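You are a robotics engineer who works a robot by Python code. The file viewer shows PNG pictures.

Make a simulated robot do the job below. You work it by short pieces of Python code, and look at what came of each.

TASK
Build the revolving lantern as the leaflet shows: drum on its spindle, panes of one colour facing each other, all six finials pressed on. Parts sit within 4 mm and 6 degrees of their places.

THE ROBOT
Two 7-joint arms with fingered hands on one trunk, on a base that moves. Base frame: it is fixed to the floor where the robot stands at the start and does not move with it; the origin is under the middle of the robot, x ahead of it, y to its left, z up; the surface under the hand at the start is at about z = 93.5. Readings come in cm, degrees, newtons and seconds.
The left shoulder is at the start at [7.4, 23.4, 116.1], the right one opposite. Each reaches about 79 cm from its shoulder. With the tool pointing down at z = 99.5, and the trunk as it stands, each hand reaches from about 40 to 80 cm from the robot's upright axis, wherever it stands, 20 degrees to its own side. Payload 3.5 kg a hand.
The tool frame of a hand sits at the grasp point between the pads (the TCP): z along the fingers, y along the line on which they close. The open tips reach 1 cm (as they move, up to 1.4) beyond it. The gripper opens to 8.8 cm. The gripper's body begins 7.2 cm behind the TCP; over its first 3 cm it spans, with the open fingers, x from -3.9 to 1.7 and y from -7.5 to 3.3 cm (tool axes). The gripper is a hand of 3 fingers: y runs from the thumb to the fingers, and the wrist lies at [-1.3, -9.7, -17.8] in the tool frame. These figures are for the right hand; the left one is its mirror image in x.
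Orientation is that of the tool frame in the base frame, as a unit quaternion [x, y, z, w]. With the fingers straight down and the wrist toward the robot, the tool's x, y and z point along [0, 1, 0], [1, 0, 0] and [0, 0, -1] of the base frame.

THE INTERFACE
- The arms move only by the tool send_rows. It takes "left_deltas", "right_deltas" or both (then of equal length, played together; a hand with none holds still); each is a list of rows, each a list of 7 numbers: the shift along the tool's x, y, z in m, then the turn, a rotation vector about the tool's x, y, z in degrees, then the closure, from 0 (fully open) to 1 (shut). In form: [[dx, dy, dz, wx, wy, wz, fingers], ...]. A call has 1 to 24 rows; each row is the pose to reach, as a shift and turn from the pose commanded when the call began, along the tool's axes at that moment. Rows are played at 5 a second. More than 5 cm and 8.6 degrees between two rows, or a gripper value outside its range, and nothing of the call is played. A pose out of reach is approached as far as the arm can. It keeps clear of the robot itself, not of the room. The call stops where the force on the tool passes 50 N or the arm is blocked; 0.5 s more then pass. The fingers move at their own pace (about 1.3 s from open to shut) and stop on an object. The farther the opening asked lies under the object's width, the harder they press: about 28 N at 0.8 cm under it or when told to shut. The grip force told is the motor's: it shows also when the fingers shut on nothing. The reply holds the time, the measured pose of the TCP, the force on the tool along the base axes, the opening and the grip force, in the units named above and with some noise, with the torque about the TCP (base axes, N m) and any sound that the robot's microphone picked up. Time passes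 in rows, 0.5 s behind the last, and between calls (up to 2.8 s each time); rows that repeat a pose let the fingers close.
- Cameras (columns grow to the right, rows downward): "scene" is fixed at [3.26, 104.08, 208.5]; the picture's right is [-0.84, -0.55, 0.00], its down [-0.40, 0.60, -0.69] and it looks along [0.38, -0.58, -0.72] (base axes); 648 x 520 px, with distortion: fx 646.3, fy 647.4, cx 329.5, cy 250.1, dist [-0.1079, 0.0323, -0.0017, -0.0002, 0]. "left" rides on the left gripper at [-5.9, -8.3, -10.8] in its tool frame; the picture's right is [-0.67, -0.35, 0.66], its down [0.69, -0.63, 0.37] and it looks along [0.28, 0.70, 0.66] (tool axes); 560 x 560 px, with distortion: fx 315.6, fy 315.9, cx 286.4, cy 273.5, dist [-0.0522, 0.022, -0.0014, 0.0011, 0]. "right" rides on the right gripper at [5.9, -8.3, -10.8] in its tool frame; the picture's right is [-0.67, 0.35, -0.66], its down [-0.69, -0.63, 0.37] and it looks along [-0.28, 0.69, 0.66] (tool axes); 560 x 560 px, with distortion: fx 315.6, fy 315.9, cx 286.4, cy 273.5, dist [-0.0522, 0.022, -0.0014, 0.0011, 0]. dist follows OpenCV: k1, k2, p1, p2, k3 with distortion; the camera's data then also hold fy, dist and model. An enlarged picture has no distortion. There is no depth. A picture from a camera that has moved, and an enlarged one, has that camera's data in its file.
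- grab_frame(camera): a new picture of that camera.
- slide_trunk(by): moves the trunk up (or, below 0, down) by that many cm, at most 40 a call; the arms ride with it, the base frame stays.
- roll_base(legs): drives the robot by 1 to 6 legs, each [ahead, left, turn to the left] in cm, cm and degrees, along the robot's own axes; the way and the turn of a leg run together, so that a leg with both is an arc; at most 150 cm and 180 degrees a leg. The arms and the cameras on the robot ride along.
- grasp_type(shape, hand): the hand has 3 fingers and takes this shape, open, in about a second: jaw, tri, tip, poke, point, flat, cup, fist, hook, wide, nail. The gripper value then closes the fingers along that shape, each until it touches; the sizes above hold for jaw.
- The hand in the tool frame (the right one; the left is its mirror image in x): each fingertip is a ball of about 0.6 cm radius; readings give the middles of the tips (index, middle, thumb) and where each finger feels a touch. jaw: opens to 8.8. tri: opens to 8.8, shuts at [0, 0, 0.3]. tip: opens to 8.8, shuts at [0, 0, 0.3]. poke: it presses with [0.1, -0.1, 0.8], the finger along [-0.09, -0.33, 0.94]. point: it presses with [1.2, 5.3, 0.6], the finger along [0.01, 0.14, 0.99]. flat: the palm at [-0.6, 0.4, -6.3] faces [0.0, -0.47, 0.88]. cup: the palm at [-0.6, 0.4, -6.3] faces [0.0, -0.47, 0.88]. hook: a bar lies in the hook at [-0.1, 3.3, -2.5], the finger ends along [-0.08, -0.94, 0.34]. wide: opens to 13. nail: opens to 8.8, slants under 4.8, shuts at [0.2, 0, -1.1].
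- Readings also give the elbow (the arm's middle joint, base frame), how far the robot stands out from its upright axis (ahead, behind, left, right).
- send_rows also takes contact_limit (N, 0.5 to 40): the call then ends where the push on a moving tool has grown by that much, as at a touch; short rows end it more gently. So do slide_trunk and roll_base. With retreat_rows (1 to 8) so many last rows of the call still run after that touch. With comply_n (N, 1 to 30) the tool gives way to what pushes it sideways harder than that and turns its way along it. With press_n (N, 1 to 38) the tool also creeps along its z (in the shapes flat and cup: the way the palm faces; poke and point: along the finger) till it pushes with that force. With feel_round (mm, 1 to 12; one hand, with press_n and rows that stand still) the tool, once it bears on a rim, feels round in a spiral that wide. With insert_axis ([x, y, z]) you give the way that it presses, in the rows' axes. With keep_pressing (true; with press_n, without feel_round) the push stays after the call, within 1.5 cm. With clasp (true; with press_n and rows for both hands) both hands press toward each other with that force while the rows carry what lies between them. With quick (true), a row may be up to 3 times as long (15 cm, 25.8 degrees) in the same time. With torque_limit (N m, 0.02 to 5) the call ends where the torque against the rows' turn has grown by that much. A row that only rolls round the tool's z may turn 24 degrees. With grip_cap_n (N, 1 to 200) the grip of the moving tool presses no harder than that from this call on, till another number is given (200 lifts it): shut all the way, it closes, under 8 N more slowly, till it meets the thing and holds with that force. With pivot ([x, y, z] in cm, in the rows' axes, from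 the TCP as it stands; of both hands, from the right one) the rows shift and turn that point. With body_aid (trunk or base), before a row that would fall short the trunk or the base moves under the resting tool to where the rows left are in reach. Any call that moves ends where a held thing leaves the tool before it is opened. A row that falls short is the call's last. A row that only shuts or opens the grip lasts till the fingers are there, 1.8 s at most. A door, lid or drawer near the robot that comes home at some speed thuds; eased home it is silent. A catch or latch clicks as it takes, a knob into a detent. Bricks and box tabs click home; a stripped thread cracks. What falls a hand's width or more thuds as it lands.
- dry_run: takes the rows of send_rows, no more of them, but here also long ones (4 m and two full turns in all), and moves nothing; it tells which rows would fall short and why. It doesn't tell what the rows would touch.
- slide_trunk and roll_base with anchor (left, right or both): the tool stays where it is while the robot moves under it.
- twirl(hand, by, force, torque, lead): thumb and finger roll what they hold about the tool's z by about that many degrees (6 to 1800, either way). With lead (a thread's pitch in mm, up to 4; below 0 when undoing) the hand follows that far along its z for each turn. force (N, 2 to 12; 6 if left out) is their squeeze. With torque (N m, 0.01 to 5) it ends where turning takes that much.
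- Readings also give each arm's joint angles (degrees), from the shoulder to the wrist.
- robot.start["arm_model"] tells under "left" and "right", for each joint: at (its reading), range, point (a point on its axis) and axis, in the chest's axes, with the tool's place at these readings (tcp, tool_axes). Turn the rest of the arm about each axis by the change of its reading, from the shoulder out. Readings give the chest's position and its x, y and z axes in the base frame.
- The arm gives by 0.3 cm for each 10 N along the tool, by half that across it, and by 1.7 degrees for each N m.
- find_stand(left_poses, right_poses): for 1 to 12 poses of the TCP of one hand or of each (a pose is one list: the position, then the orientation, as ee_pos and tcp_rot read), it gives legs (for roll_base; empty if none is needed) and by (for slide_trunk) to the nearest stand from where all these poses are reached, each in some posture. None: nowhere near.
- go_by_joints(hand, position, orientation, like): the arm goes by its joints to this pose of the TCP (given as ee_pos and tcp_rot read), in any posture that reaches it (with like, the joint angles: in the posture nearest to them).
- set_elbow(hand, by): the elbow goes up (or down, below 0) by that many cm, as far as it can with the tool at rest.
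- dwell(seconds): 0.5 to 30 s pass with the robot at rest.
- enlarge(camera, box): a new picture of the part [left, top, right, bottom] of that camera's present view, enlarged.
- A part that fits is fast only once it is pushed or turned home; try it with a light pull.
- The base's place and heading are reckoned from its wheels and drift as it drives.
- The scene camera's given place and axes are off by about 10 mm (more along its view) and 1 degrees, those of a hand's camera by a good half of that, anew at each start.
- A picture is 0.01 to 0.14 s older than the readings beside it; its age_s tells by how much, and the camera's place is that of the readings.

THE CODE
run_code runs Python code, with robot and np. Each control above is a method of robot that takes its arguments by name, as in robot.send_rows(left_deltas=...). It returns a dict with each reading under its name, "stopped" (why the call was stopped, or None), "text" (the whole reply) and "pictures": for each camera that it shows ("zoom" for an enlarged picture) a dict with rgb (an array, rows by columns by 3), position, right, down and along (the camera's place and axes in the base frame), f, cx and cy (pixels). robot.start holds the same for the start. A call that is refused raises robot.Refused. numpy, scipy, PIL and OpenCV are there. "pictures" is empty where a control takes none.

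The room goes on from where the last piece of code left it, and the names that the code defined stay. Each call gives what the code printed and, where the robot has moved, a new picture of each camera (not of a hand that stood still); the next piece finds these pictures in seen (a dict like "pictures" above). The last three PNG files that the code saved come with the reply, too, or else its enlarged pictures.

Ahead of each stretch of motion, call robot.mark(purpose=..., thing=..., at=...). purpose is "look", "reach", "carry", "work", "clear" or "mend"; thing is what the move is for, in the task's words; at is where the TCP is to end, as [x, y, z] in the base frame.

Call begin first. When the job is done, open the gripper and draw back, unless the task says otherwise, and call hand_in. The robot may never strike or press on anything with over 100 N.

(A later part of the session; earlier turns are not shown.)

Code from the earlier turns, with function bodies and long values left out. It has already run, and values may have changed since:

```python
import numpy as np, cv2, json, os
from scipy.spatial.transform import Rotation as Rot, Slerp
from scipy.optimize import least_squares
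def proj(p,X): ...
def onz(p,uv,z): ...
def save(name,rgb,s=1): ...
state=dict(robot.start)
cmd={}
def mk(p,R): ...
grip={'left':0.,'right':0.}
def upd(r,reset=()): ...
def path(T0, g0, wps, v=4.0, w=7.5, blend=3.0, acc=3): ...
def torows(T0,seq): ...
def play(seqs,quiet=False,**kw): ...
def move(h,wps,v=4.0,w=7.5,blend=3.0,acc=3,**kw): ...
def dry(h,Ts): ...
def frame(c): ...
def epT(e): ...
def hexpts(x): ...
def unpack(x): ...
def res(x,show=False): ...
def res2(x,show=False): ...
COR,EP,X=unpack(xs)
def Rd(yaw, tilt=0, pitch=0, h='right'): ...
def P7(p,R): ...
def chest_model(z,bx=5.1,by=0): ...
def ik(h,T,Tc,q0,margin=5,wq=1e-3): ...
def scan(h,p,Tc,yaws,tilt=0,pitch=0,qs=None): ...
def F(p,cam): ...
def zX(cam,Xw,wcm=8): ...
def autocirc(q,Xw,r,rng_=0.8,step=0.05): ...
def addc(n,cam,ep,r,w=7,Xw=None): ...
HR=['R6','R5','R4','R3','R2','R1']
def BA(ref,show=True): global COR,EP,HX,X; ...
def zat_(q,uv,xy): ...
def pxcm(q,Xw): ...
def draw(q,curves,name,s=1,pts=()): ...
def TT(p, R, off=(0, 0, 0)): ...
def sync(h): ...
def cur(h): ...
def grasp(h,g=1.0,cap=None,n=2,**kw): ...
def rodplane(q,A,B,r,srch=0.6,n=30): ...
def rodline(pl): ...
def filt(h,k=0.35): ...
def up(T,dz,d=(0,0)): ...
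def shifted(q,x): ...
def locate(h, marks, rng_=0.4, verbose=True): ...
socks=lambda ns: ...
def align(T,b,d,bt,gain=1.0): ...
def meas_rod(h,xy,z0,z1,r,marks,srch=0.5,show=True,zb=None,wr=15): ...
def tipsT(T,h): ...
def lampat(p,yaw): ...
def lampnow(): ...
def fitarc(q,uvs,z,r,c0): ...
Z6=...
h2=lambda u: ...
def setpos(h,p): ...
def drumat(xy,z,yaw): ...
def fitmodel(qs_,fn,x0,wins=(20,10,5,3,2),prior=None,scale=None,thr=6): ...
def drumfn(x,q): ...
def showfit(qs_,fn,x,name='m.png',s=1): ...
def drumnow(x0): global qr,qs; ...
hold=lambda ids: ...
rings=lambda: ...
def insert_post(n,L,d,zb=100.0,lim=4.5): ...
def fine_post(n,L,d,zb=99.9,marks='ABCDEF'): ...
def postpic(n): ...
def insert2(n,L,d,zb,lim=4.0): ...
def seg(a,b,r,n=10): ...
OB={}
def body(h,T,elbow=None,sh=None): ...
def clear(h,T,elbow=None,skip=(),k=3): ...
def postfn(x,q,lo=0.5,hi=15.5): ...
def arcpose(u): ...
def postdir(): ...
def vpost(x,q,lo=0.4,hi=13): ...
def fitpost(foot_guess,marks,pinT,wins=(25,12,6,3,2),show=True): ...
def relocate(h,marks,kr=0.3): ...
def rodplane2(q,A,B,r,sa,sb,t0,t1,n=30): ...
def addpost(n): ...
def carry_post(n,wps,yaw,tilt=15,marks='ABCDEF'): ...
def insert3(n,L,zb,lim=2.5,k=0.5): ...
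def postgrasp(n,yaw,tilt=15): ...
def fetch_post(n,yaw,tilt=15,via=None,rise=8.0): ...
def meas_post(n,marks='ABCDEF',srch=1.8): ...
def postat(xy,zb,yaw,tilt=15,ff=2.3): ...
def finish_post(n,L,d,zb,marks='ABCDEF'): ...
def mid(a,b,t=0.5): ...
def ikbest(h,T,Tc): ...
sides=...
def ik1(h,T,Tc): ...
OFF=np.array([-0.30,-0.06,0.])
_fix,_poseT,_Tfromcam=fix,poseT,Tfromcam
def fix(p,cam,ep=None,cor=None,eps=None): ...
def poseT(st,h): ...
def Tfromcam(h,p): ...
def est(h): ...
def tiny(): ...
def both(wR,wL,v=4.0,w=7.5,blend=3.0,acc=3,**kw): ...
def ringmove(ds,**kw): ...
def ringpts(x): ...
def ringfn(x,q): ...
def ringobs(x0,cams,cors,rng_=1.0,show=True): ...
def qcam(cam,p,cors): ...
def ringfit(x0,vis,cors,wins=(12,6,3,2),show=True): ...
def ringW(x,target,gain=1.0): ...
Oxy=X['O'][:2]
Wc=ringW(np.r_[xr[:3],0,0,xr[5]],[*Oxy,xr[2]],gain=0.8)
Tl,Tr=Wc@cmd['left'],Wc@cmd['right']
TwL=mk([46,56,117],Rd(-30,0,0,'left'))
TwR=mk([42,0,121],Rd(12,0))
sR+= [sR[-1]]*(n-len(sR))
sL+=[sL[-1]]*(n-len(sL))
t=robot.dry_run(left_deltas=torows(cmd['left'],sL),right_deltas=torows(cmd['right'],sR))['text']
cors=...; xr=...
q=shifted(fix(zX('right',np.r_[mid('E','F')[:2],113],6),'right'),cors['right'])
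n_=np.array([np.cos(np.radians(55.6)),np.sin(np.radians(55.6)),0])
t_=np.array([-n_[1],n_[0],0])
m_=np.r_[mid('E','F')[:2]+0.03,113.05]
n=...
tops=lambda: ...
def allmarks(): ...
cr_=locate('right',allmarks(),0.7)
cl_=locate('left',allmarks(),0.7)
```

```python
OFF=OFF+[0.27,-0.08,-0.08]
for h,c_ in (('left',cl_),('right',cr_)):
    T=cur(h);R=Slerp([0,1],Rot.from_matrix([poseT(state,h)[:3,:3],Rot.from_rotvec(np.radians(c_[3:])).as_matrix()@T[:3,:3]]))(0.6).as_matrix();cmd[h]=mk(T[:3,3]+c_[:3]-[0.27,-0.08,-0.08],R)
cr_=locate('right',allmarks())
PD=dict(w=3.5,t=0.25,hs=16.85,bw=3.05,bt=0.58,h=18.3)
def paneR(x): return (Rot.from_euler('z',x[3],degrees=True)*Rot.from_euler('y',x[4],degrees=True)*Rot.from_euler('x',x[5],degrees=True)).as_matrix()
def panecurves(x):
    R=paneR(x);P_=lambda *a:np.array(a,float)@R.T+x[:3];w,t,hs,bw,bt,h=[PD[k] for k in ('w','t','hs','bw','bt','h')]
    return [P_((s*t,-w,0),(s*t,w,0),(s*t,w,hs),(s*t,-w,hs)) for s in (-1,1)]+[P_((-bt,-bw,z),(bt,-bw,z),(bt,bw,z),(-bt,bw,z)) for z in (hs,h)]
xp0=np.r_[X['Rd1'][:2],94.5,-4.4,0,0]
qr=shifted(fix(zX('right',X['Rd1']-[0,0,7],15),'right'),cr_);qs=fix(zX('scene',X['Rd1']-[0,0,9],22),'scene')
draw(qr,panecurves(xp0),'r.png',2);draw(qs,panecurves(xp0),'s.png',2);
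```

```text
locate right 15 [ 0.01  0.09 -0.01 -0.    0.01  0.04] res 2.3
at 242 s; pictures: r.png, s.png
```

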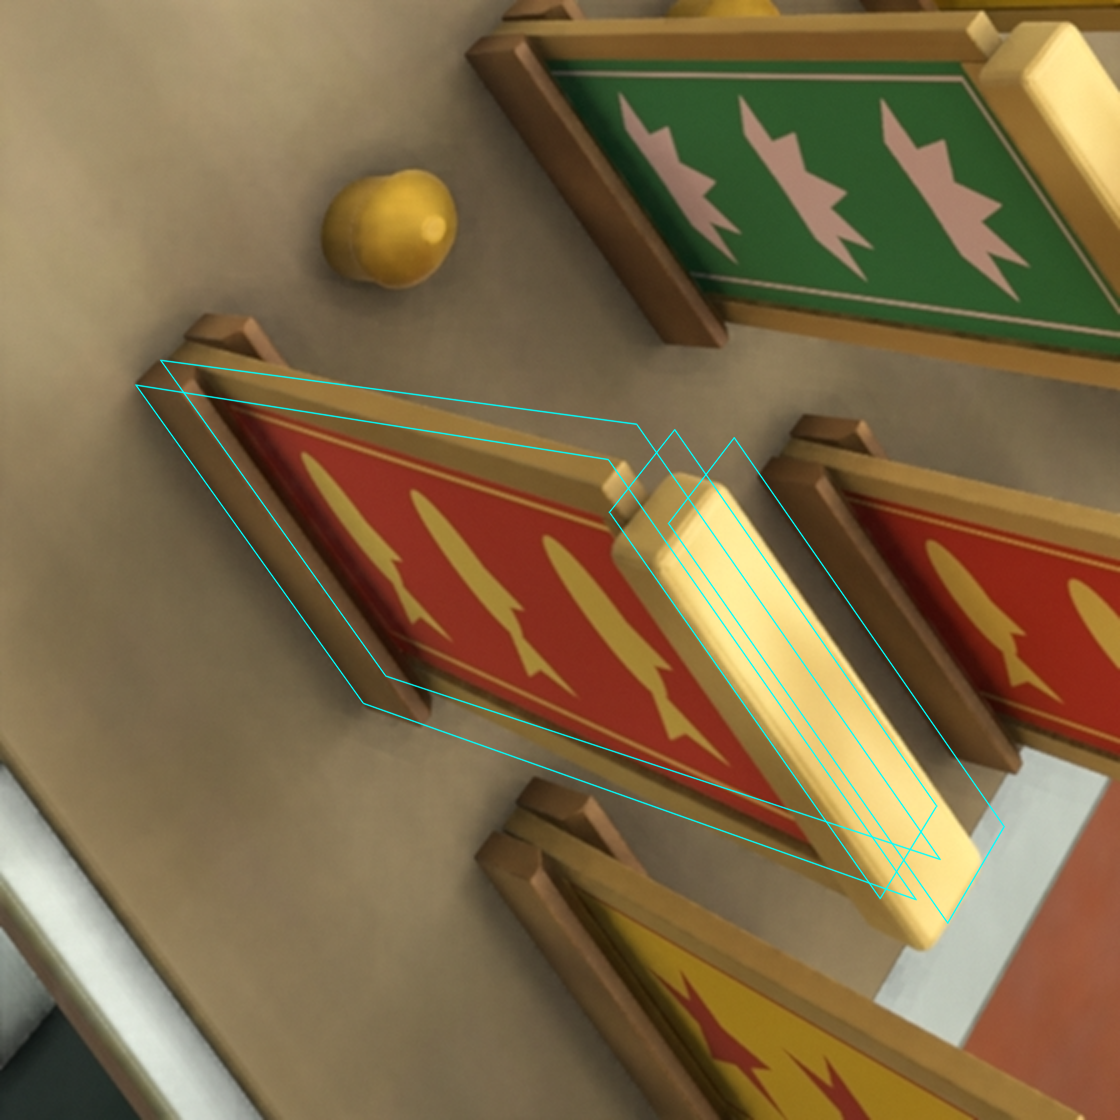

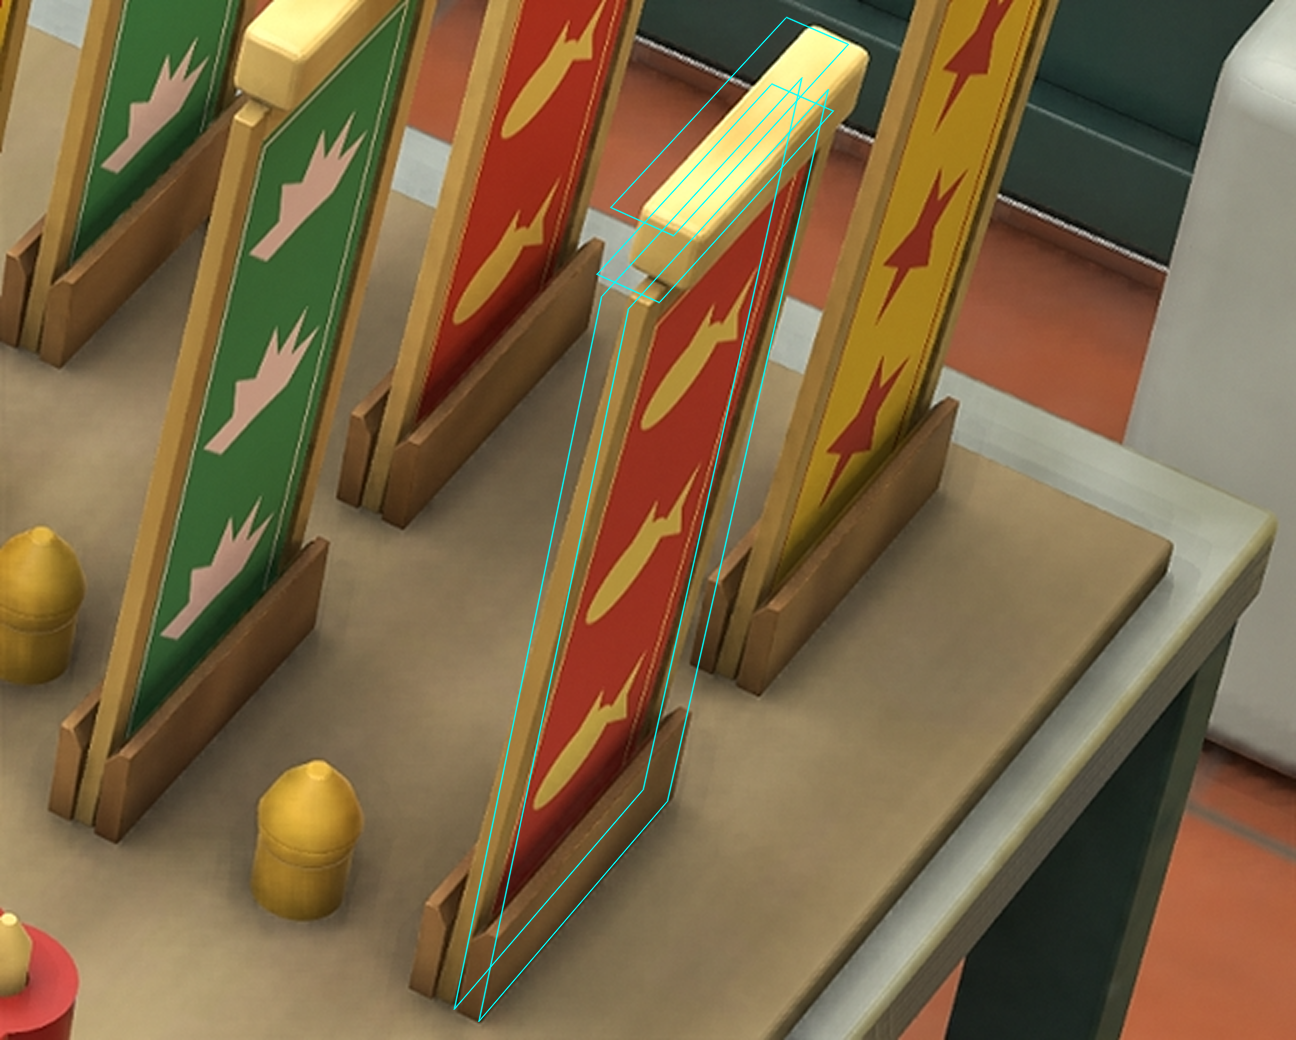

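```python
PD.update(t=0.21,bw=2.95,pw=3.0,ph=16.3,pb=0.55)
def panefn(x,q,PD=PD):
    R=paneR(x);v=R.T@(q['position']-x[:3]);s=np.sign(v[0]);e=np.sign(v[1]);A=[];D=[];w,t=PD['w'],PD['t'];lo=q.get('lo',0.3);hi=q.get('hi',16.0)
    def line(a,b,n):
        a=np.array(a,float);b=np.array(b,float);A.append(a+np.linspace(0,1,n)[:,None]*(b-a));D.append(np.tile((b-a)/np.linalg.norm(b-a),(n,1)))
    inside=abs(v[1])<w
    line((s*t if inside else -s*t,e*w,lo),(s*t if inside else -s*t,e*w,hi),25);line((s*t,-e*w,lo),(s*t,-e*w,hi),25)
    for k in (-1,1): line((s*t,k*PD['pw'],max(lo,1)),(s*t,k*PD['pw'],min(hi,15.5)),25)
    if lo<1:
        line((s*t,-w+.2,0),(s*t,w-.2,0),30);line((s*t,-2.7,PD['pb']),(s*t,2.7,PD['pb']),25)
    if q.get('bar',False):
        bt,bw,h,hs=PD['bt'],PD['bw'],PD['h'],PD['hs']
        line((-s*(bt-.03),-bw+.3,h-.04),(-s*(bt-.03),bw-.3,h-.04),20);line((s*(bt-.02),-bw+.3,hs+.04),(s*(bt-.02),bw-.3,hs+.04),12);line((-bt+.15,-e*(bw-.03),h-.04),(bt-.15,-e*(bw-.03),h-.04),8)
    return np.concatenate(A)@R.T+x[:3],np.concatenate(D)@R.T
for q in (qr,qs): q.update(lo=3.5,bar=True)
x0=np.r_[37.72,-11.75,94.5,-4.4,-2.7,0]
xp=fitmodel([qr,qs],panefn,x0,wins=(8,4,2),prior=np.array([.3,.5,.01,1,3,.2]));print(xp)
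keys=['w','t','bw','bt','pw','h','hs']
y=fitmodel([qr,qs],lambda y,q:panefn(y[:6],q,{**PD,**dict(zip(keys,y[6:]))}),np.r_[xp,[PD[k] for k in keys]],wins=(4,2,2),prior=np.r_[.3,.5,.01,1,3,.2,[.2]*7]);print(y)
PD.update(zip(keys,y[6:]));showfit([qr,qs],panefn,y[:6],s=1.5)
```

```text
fit median px 0.31 inliers 0.92
[ 37.64 -11.38  94.73  -3.63  -2.59   1.  ]
  fit median px 0.23 inliers 0.99
[ 37.64 -11.38  94.73  -4.15  -2.62   0.93   3.4    0.23   2.97   0.58   2.83  18.31  16.9 ]
at 242 s; pictures: m.png
```

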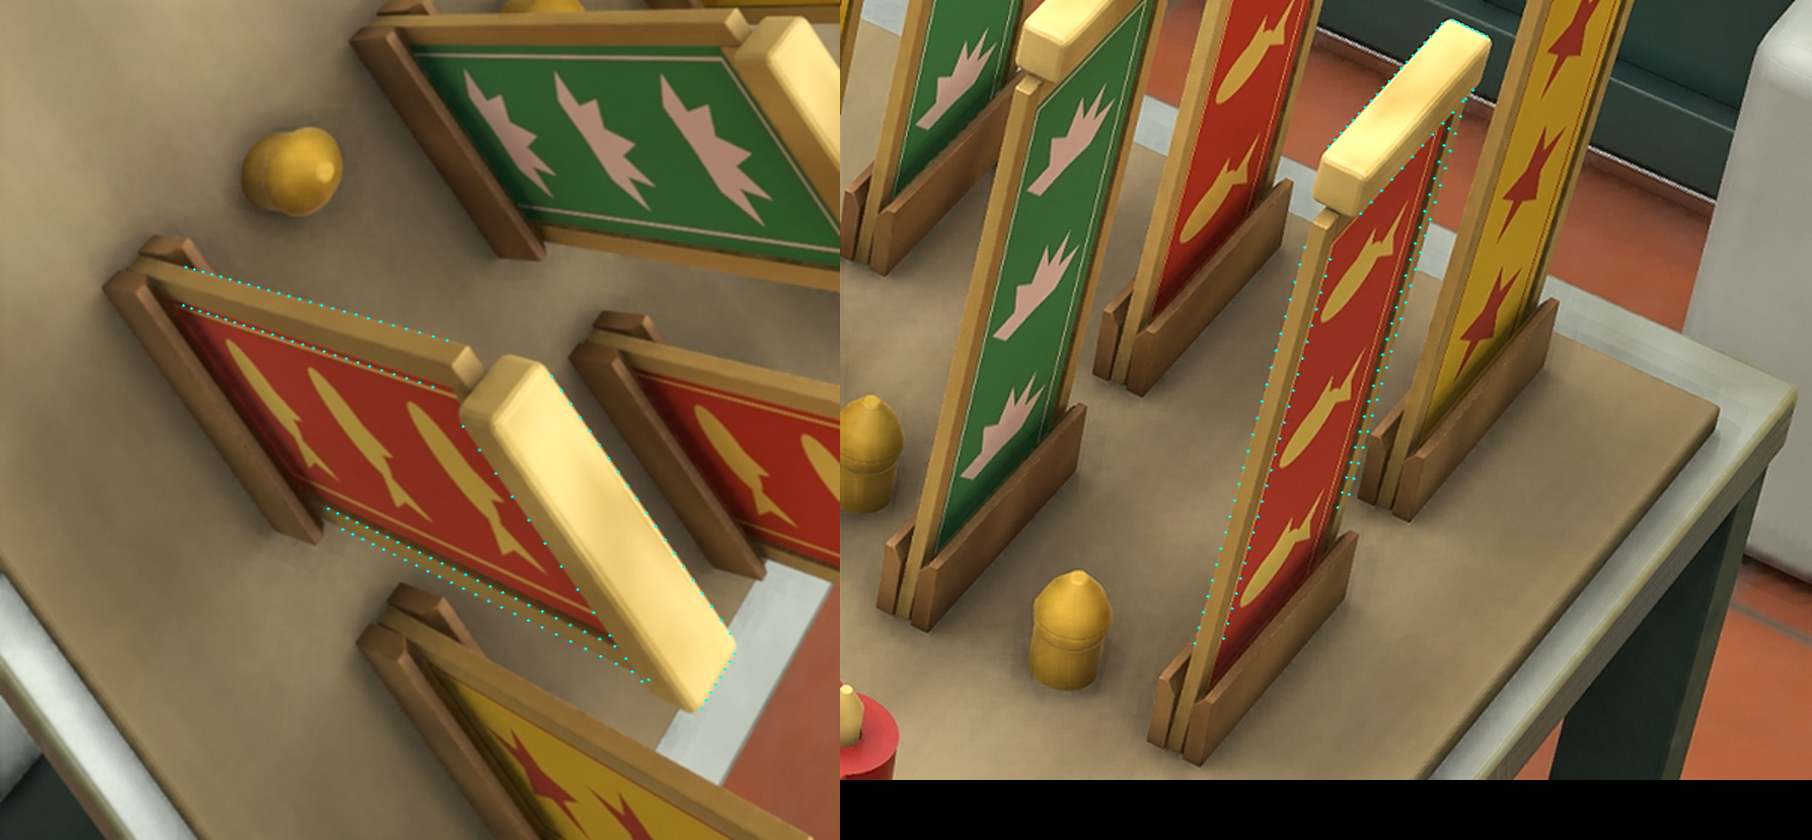

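```python
import inspect
qs=frame('scene');qr=frame('right')
save('a.png',qs['rgb'],1.6);save('b.png',qr['rgb'],1.6)
q=zX('scene',np.array([45,-5,104.]),60);save('c.png',q['rgb'],1.3)
print(state['text'])
```

```text
time: 242.0
left_ee_pos: [41.54, 58.23, 128.01]
left_tcp_rot: [0.865, 0.502, 0.0, 0.0]
left_force: [-0.1, 1.3, 0.2]
left_ft_torque: [-0.02, 0.0, 0.0]
left_opening: 2.8
left_grip_force: 0.1
left_shape: jaw
left_fingertips: [[-0.46, 2.1, 0.38], [0.93, 2.11, 0.37], [-0.04, -2.12, 0.19]]
left_joint angles: [35.4, 103.2, -29.0, 113.9, 123.8, -61.3, 12.8]
left_elbow: [6.68, 74.21, 145.53]
right_ee_pos: [37.55, 2.56, 131.87]
right_tcp_rot: [0.628, 0.778, -0.001, -0.001]
right_force: [-0.3, -0.5, -0.6]
right_ft_torque: [-0.04, -0.01, -0.02]
right_opening: 3.26
right_grip_force: 0.0
right_shape: jaw
right_fingertips: [[0.49, 2.15, 0.34], [-1.0, 2.25, 0.35], [0.04, -2.29, 0.25]]
right_joint angles: [88.4, 85.4, -63.8, 137.7, -125.1, 87.4, -139.7]
right_elbow: [17.46, -27.03, 148.48]
trunk travel left (down, up): [-44.9, 0.6]
robot x, y, heading: [1.06, 21.7, 0.1]
stands out: [46.3, 23.5, 60.1, 55.4]
chest position: [-2.28, 21.71, 137.65]
chest axes: [[1.0, 0.0023, -0.0018], [-0.0023, 1.0, -0.0004], [0.0018, 0.0004, 1.0]]
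at 242 s; pictures: a.png, b.png, c.png
```

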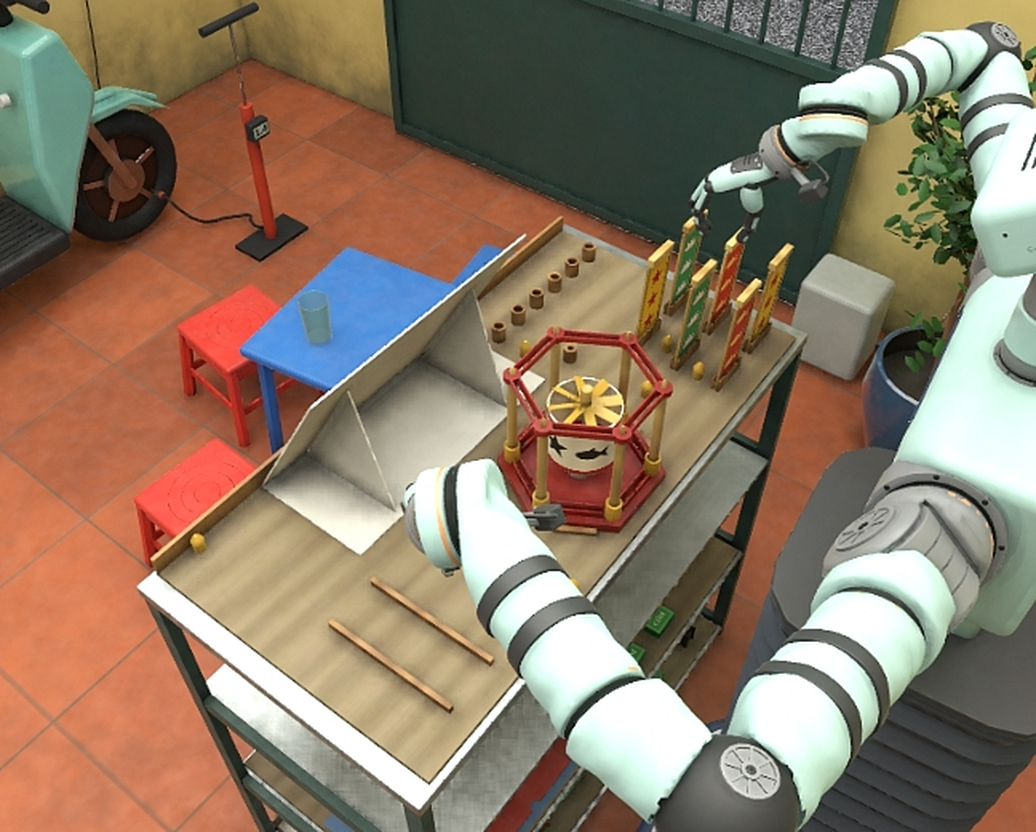

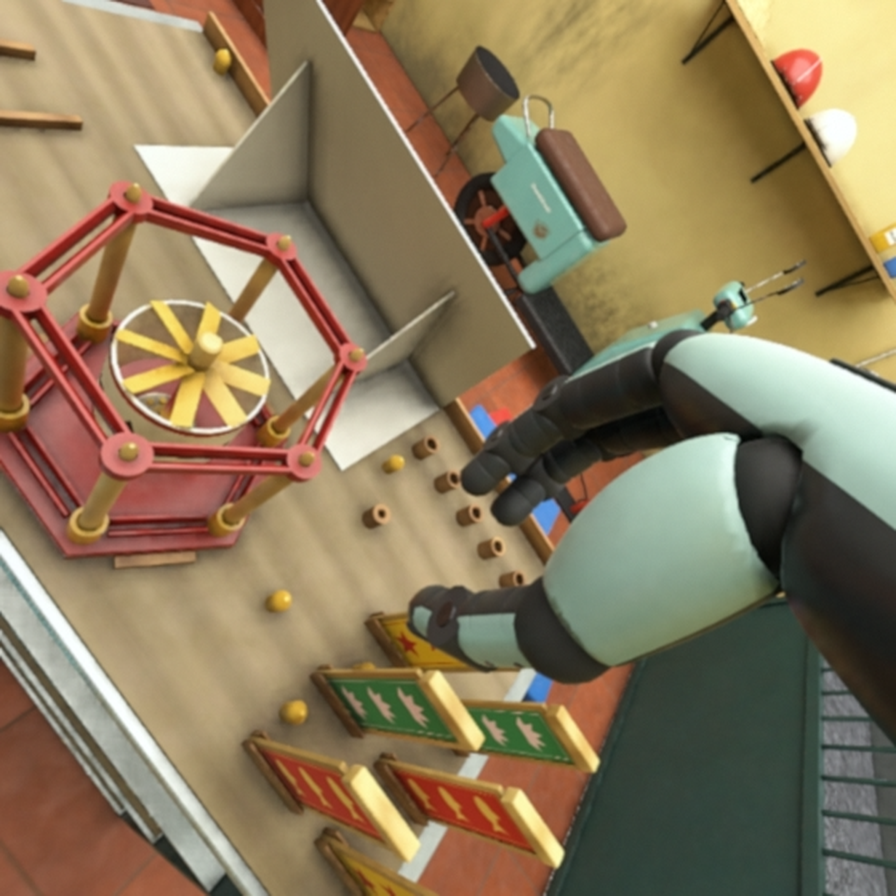

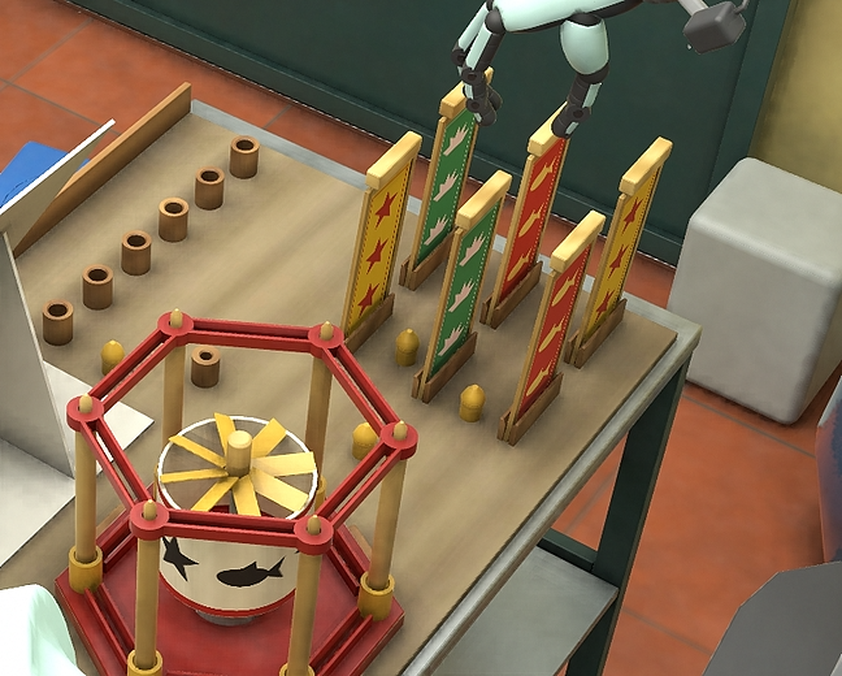

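```python
h='right'
bar=np.array([36.8,-11.6,112.35])
Rg=Rd(-4.3,0,4)
Tg=TT(bar,Rg,(-0.3,0,0.2));Tp=up(Tg,4)
print(clear(h,Tg,skip=('Rd1',),k=4))
for s_ in ['CD','AF']:
    a,b,yw=sides[s_];m=mid(a,b);print(s_,m)
    Th=TT([m[0],m[1],133.2],Rd(yw,0,3),(-.3,0,.2))
    Ts=[Tp,Tg,up(Tg,4),mk([38,-4,131],Rd(-20,0,3)),mk([40,5,134],Rd(-40,0,3)),Th,up(Th,-10),up(Th,-19.4)]
    print(dry(h,Ts)); print(clear(h,Ts[-1],k=4))
```

```text
[(7.2, 'knuckle', 'G1'), (7.9, 'knuckle', 'Y2'), (9.6, 'knuckle', 'Rd2'), (13.1, 'knuckle', 'Y1')]
CD [43.67 24.94 98.92]
every row is in reach
right fingertips at the last pose, as now bent (base frame): [[45.4, 23.2, 114.1], [44.1, 22.6, 114.1], [43.0, 27.0, 113.9]]
[(5.7, 'thumbbase', 'ring'), (6.2, 'thumbbase', 'postC'), (6.3, 'knuckle', 'postD'), (9.7, 'knuckle', 'drum')]
AF [51.15  9.32 98.92]
every row is in reach
right fingertips at the last pose, as now bent (base frame): [[52.9, 7.6, 114.1], [51.5, 6.9, 114.1], [50.5, 11.4, 113.9]]
[(5.7, 'thumbbase', 'ring'), (6.2, 'thumbbase', 'postA'), (6.3, 'knuckle', 'postF'), (8.0, 'thumbbase', 'drum')]
at 242 s; pictures: scene
```

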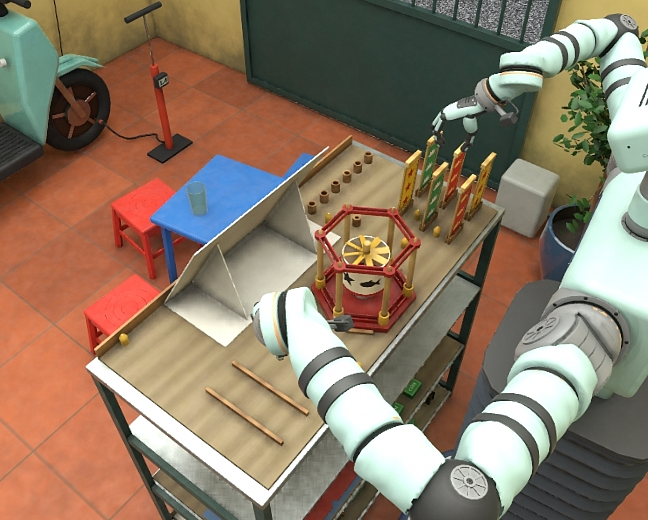

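```python
robot.mark(purpose='reach',thing='red pane',at=Tg[:3,3].round(1).tolist())
Tp=up(Tg,3.0)
r=move(h,[(up(Tg,9),0.62),(Tp,0.62)],v=3.5,blend=4)
cx_=relocate(h,allmarks())
q1=shifted(fix(zX(h,np.array([37,-11.6,109.]),16),h),cx_);q1.update(lo=8,hi=16,bar=True)
q2=shifted(fix(zX(h,np.array([37.5,-11.4,98.]),14),h),cx_);q2.update(lo=2.5,hi=10)
q3=fix(zX('scene',np.array([37,-11.5,105.]),26),'scene');q3.update(lo=2.5,hi=16,bar=True)
x=fitmodel([q1,q2,q3],panefn,[37.64,-11.38,94.7,-4.15,-2.62,0.9],wins=(10,6,4,3,2),prior=np.array([.2,.2,.02,1,1,1]))
print(x, paneR(x)@[0,0,17.6]+x[:3])
showfit([q1,q2,q3],panefn,x)
save('b.png',frame(h)['rgb'],1.5)
```

```text
right t 244.8 pos [36.91, -11.5, 115.68] err [ 0.07 -0.34  0.05] 0.17 F [-0.1, 0.5, 0.2] M [0.01, 0.01, 0.0] open 3.26 gf 0.0 q [55.8, 102.3, -75.6, 140.8, -159.0, 60.0, -112.5] stop None
locate right 6 [ 0.12  0.08 -0.04  0.1   0.04  0.04] res 1.2
  actual-cmd [ 0.12 -0.16 -0.02] [ 0.13 -0.05 -0.11]
  fit median px 0.25 inliers 0.99
[ 37.69 -11.56  94.73  -4.46  -2.9    0.26] [ 36.79 -11.57 112.31]
at 245 s; pictures: scene, right, m.png, b.png
```

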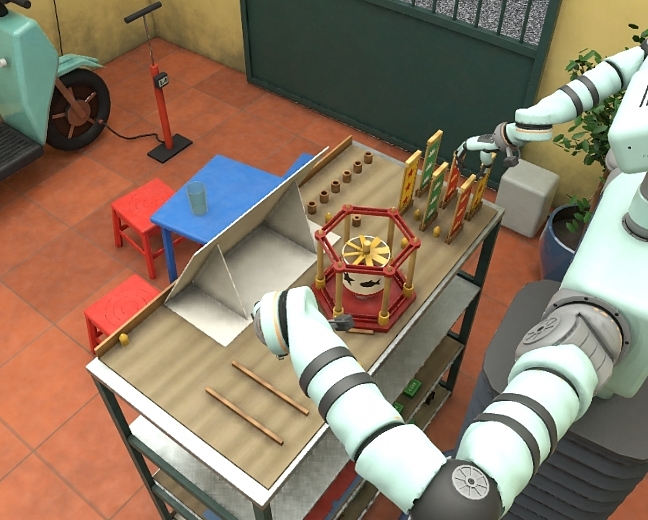

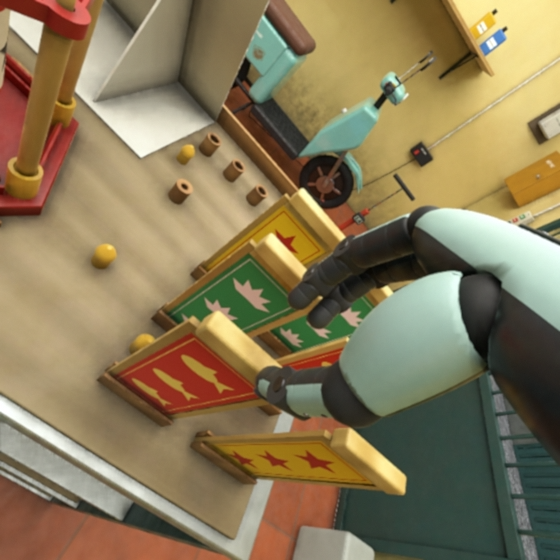

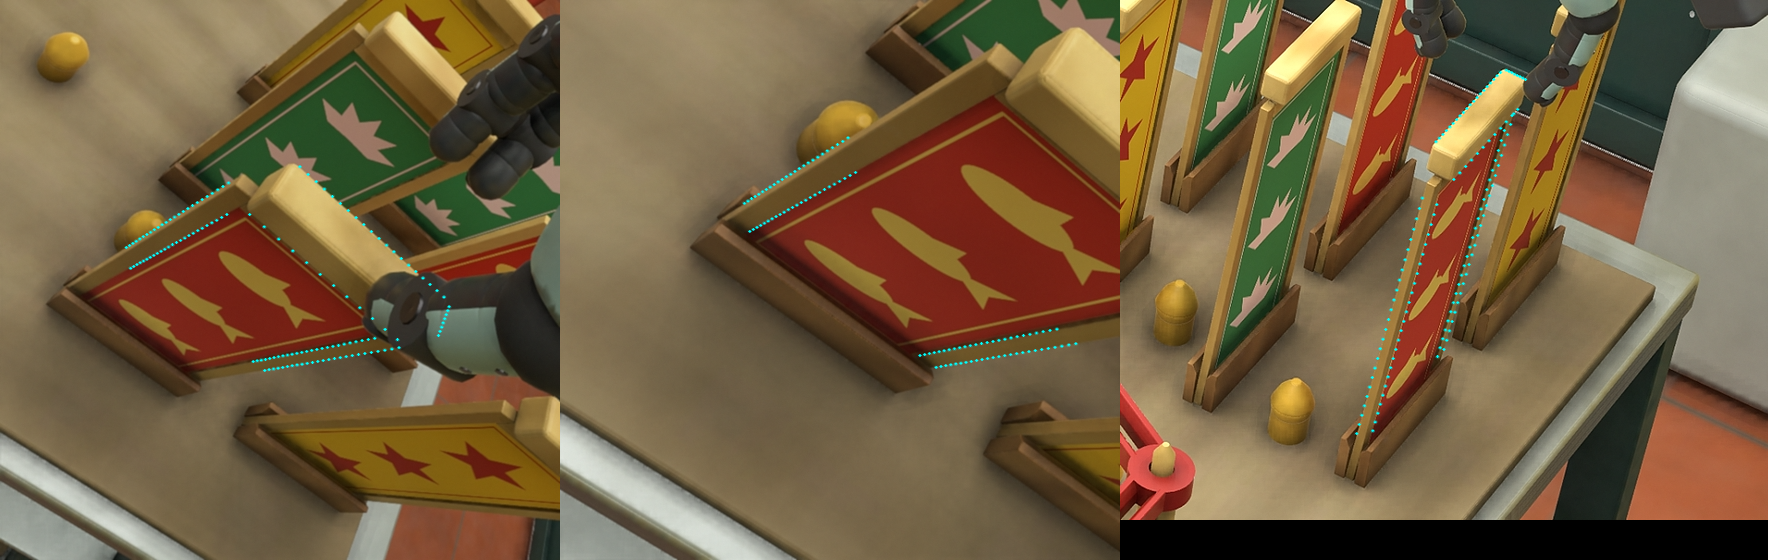

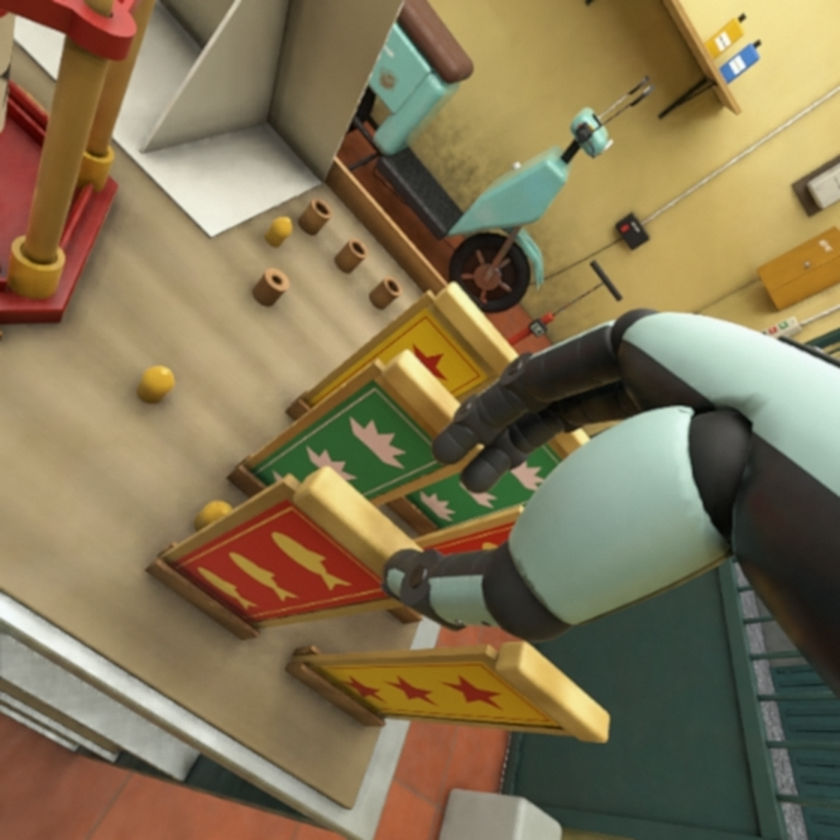

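```python
bar=paneR(x)@[0,0,17.66]+x[:3]
Tg=TT(bar,Rd(-4.4,0,4),(-0.3,0,0.2))
r=move(h,[(Tg,0.70)],v=1.5,contact_limit=4)
if not r['stopped']:
    r=grasp(h,1.0,cap=8,n=2)
    q=zX(h,bar,9);save('a.png',q['rgb'],1.3)
    q=zX('scene',bar+[0,0,0],14);save('b.png',q['rgb'],1.3)
```

```text
right t 246.5 pos [36.8, -11.18, 112.88] err [-0.03 -0.05  0.23] 0.06 F [-0.2, 0.3, 0.4] M [0.01, 0.0, -0.01] open 2.74 gf 0.1 q [30.5, 96.0, -51.8, 138.8, -163.7, 64.5, -116.3] stop None
right t 248.0 pos [36.81, -11.15, 112.89] err [-0.02 -0.02  0.24] 0.16 F [-0.9, 0.3, -0.4] M [0.02, 0.01, -0.01] open 0.72 gf 7.7 q [30.6, 96.0, -52.0, 138.9, -163.8, 64.5, -116.2] stop None
[[0.47, 0.85, 0.37], [-0.96, 0.95, 0.31], [0.04, -1.07, 0.3]] ['right_touch: [[0.49, 0.66, 0.32], [-0.88, 0.6, 0.36], [-0.04, -0.57, 0.22]]']
at 248 s; pictures: scene, right, a.png, b.png
```

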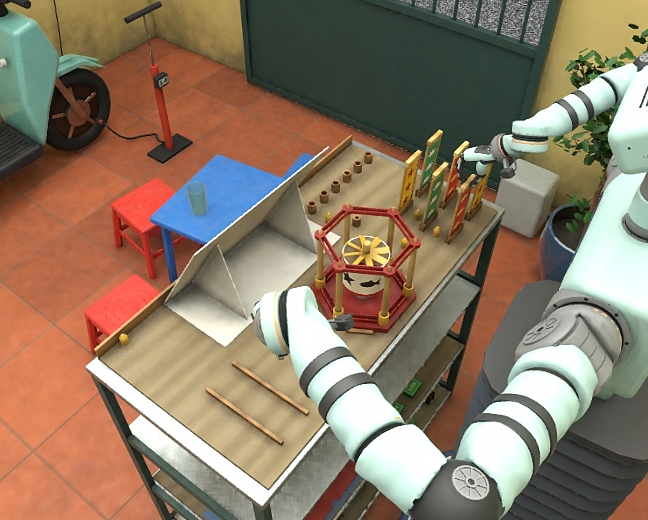

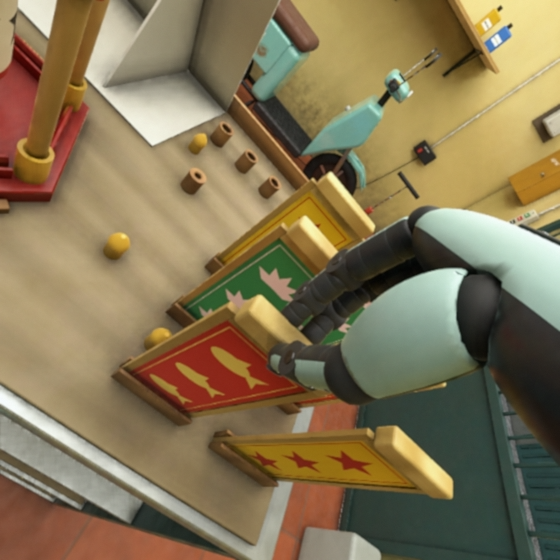

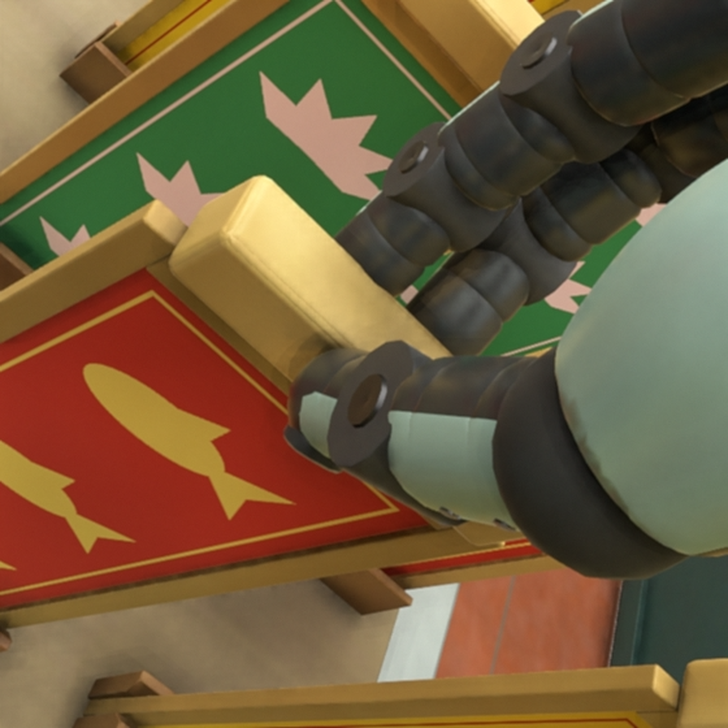

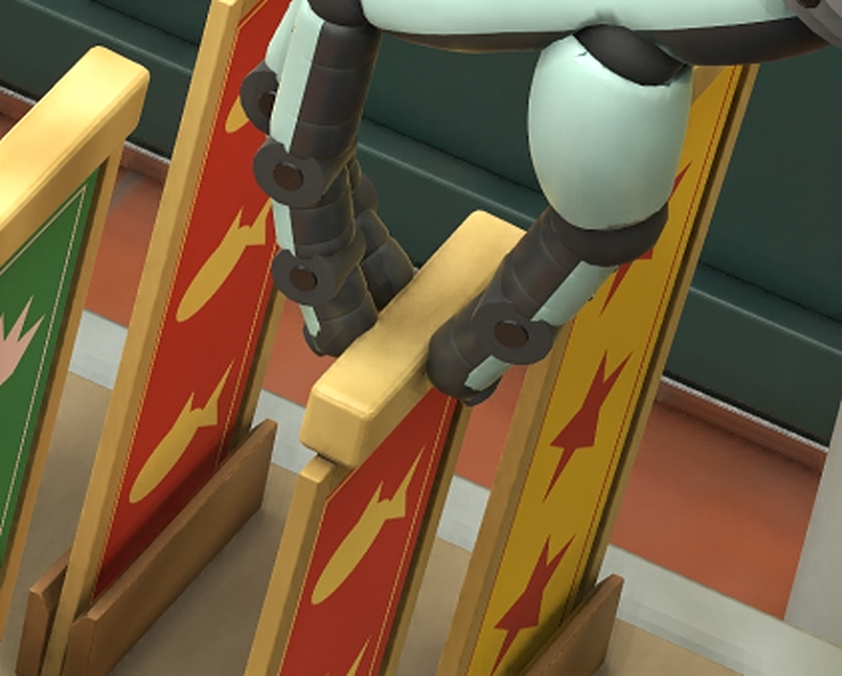

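```python
OB.pop('Rd1',None)
def paneclear(T,skip=(),k=2):
    g=np.array([[a-0.3,0,z] for a in np.linspace(-3.2,3.2,7) for z in np.linspace(0,17.7,18)])
    g[:,1]=-0.052*g[:,2]
    P_=g@T[:3,:3].T+T[:3,3];out=[]
    for n,o in OB.items():
        if n in skip: continue
        D=np.linalg.norm(P_[:,None]-o[None,:,:3],axis=-1)-0.25-o[None,:,3];out.append((round(float(D.min()),1),n))
    return sorted(out)[:k]
def slotc(s_):
    a,b,yw=sides[s_];t=(X['T'+a]+X['T'+b])/2;g=(X[a]+X[b])/2;g[2]=96.1;return t,g,yw
t_,g_,yw=slotc('CD')
Th=TT([t_[0],t_[1],114.6+17.66],Rd(yw,0,3),(-.3,0,.2))
T0=cmd[h]
wps=[mk(T0[:3,3]+[-0.1,0,4.5],Rd(-4.4,0,3.5)),mk([37.5,-6,130],Rd(-15,0,3)),mk([39,3,134.2],Rd(-32,0,3)),up(Th,1.9,(-0.8,-3)),Th]
seq=path(cmd[h],grip[h],[(T,1.0) for T in wps],v=3.5,w=6,blend=3)
print(len(seq),[ (i,paneclear(T,k=1)) for i,(T,g) in enumerate(seq)])
robot.mark(purpose='carry',thing='red pane',at=[round(float(g_[0]),1),round(float(g_[1]),1),114.0])
if min(paneclear(T,k=1)[0][0] for T,g in seq)>0.5:
    r=play({h:seq})
    print(state[h+'_fingertips'])
    q=zX('scene',np.array([44,25,120.]),40);save('b.png',q['rgb'],1.3)
```

```text
17 [(0, [(3.4, 'Y2')]), (1, [(3.4, 'Y2')]), (2, [(4.3, 'Y2')]), (3, [(5.6, 'Y2')]), (4, [(6.9, 'G1')]), (5, [(7.0, 'G1')]), (6, [(7.5, 'G1')]), (7, [(7.8, 'ring')]), (8, [(5.6, 'ring')]), (9, [(3.7, 'ring')]), (10, [(3.0, 'ring')]), (11, [(2.7, 'postE')]), (12, [(2.0, 'postE')]), (13, [(3.1, 'ring')]), (14, [(2.6, 'postD')]), (15, [(1.2, 'postD')]), (16, [(1.1, 'postC')])]
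right t 252.6 pos [43.64, 25.3, 132.96] err [-0.33  0.06  0.42] 0.09 F [0.1, 0.6, -0.3] M [0.03, 0.02, 0.01] open 0.73 gf 8.0 q [122.6, 15.2, -93.7, 74.2, -132.7, 139.8, -94.7] stop None
[[0.6, 0.93, 0.27], [-0.96, 0.95, 0.31], [0.0, -1.02, 0.19]]
at 253 s; pictures: scene, right, b.png
```

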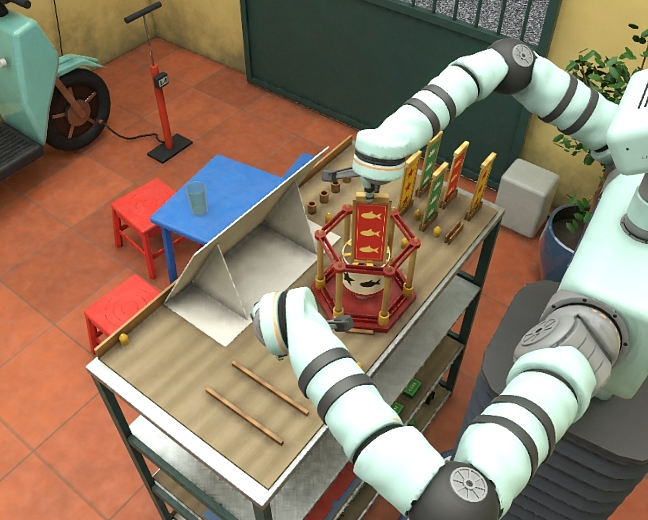

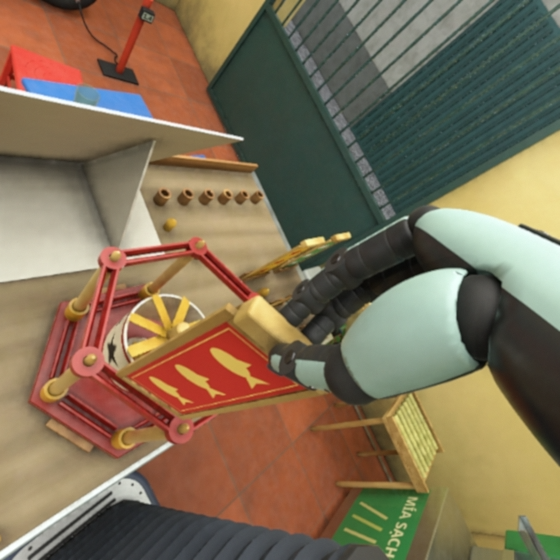

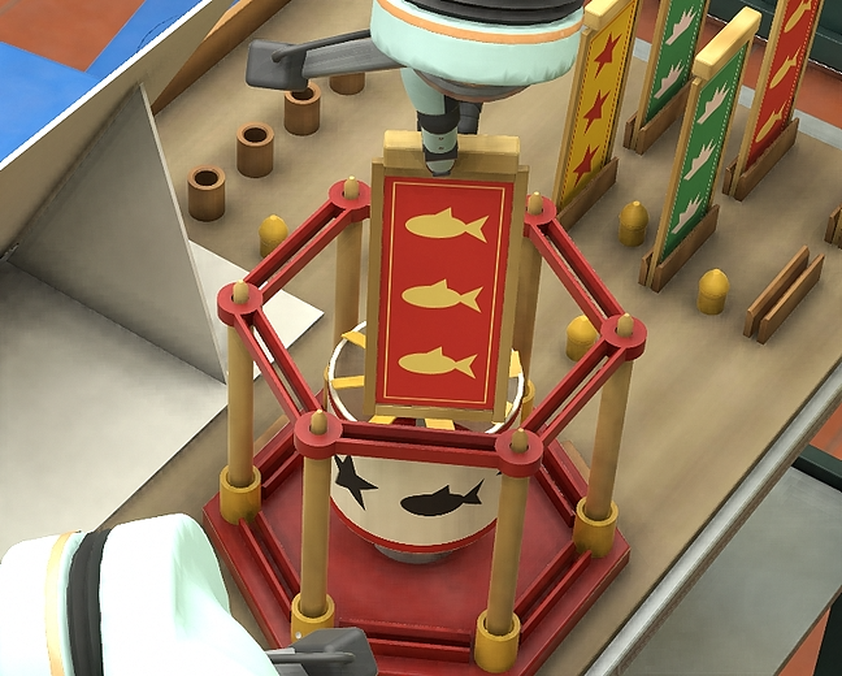

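```python
def panemeasure(h,x0,marks,lo=0.3,cx_=None,extra=()):
    if cx_ is None: cx_=relocate(h,marks)
    R=paneR(x0)
    q1=shifted(fix(zX(h,x0[:3]+R@[0,0,13],14),h),cx_);q1.update(lo=max(7,lo),hi=15,bar=True)
    q2=shifted(fix(zX(h,x0[:3]+R@[0,0,max(2,lo)],12),h),cx_);q2.update(lo=lo,hi=max(9,lo+4))
    q3=fix(zX('scene',x0[:3]+R@[0,0,9],22),'scene');q3.update(lo=lo,hi=16,bar=True)
    qs_=[q1,q2,q3]
    x=fitmodel(qs_,panefn,x0,wins=(14,8,5,3,2),prior=np.array([1,1,1,5,5,5]))
    print('pane',x,'bar',paneR(x)@[0,0,17.6]+x[:3])
    return x,qs_,cx_
T=cur(h)
b0=T[:3,:3]@[-.3,0,.2]+T[:3,3]
x0=np.r_[b0-[0,0,17.66],yw,0,0]
x,qs_,cx_=panemeasure(h,x0,allmarks())
showfit(qs_,panefn,x)
print('slot',t_,g_,yw)
```

```text
locate right 15 [ 0.14  0.14 -0.05 -0.18  0.12  0.08] res 2.1
  actual-cmd [-0.14  0.18  0.21] [-0.    0.03 -0.11]
  fit median px 1.0 inliers 0.51
pane [ 43.38  25.   114.82 -63.43  -0.09   0.05] bar [ 43.36  25.02 132.42]
slot [ 43.68  24.96 113.05] [43.67 24.94 96.1 ] -64.4
at 253 s; pictures: m.png
```

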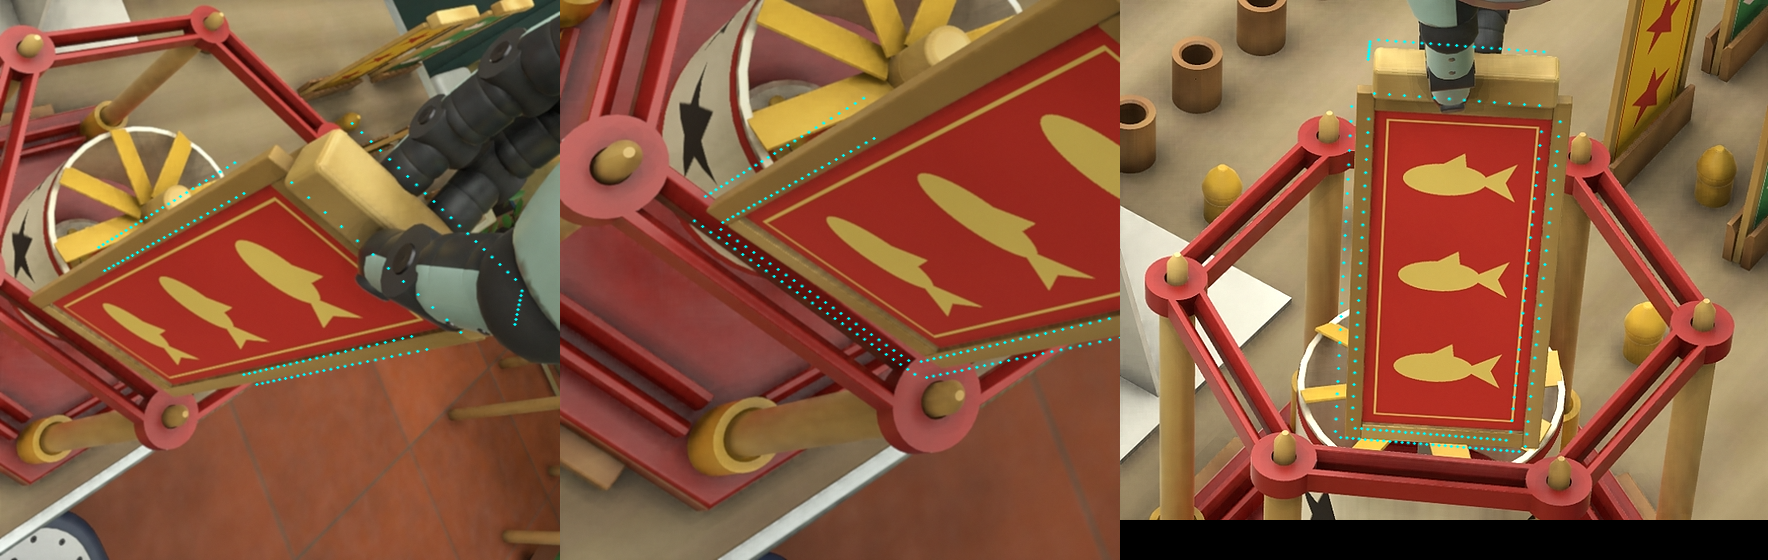

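```python
pw,pb=PD['pw'],PD['pb']
obs=[(2,(1373-1120,111),( 1,16.3)),(2,(1552-1120,120),(-1,16.3)),(2,(1524-1120,436),(-1,pb)),(2,(1361-1120,425),(1,pb)),
     (1,(733-560,221),(1,pb)),(1,(934-560,349),(-1,pb)),(0,(274,182),(1,16.3)),(0,(44,304),(1,pb)),(0,(173,385),(-1,pb))]
def f(y):
    R=paneR(y[:6]);return np.concatenate([proj(qs_[i],R@[-y[7],e*pw,z if z<1 else y[6]]+y[:3])[0]-uv for i,uv,(e,z) in obs]+[[(y[7]-.15)/.05]])
o=least_squares(f,np.r_[x0,16.3,.15]);print(o.x,o.fun.round(1))
x=fitmodel(qs_,panefn,o.x[:6],wins=(4,3,2,2),prior=np.array([1,1,1,5,5,5]));print(x,paneR(x)@[0,0,17.6]+x[:3])
showfit(qs_,panefn,x)
```

```text
[ 43.26  24.46 114.52 -61.4   -0.46  -0.33  15.92   0.15] [ 3.7 -0.4 -2.4 -1.6 -4.7 -2.4  0.5  0.9  3.4  1.  -1.4 -0.4 -1.5  0.5  3.1  2.8 -4.5  0.2 -0. ]
  fit median px 0.74 inliers 0.64
[ 43.28  24.46 114.47 -63.13  -0.79  -0.42] [ 43.28  24.74 132.07]
at 253 s; pictures: m.png
```

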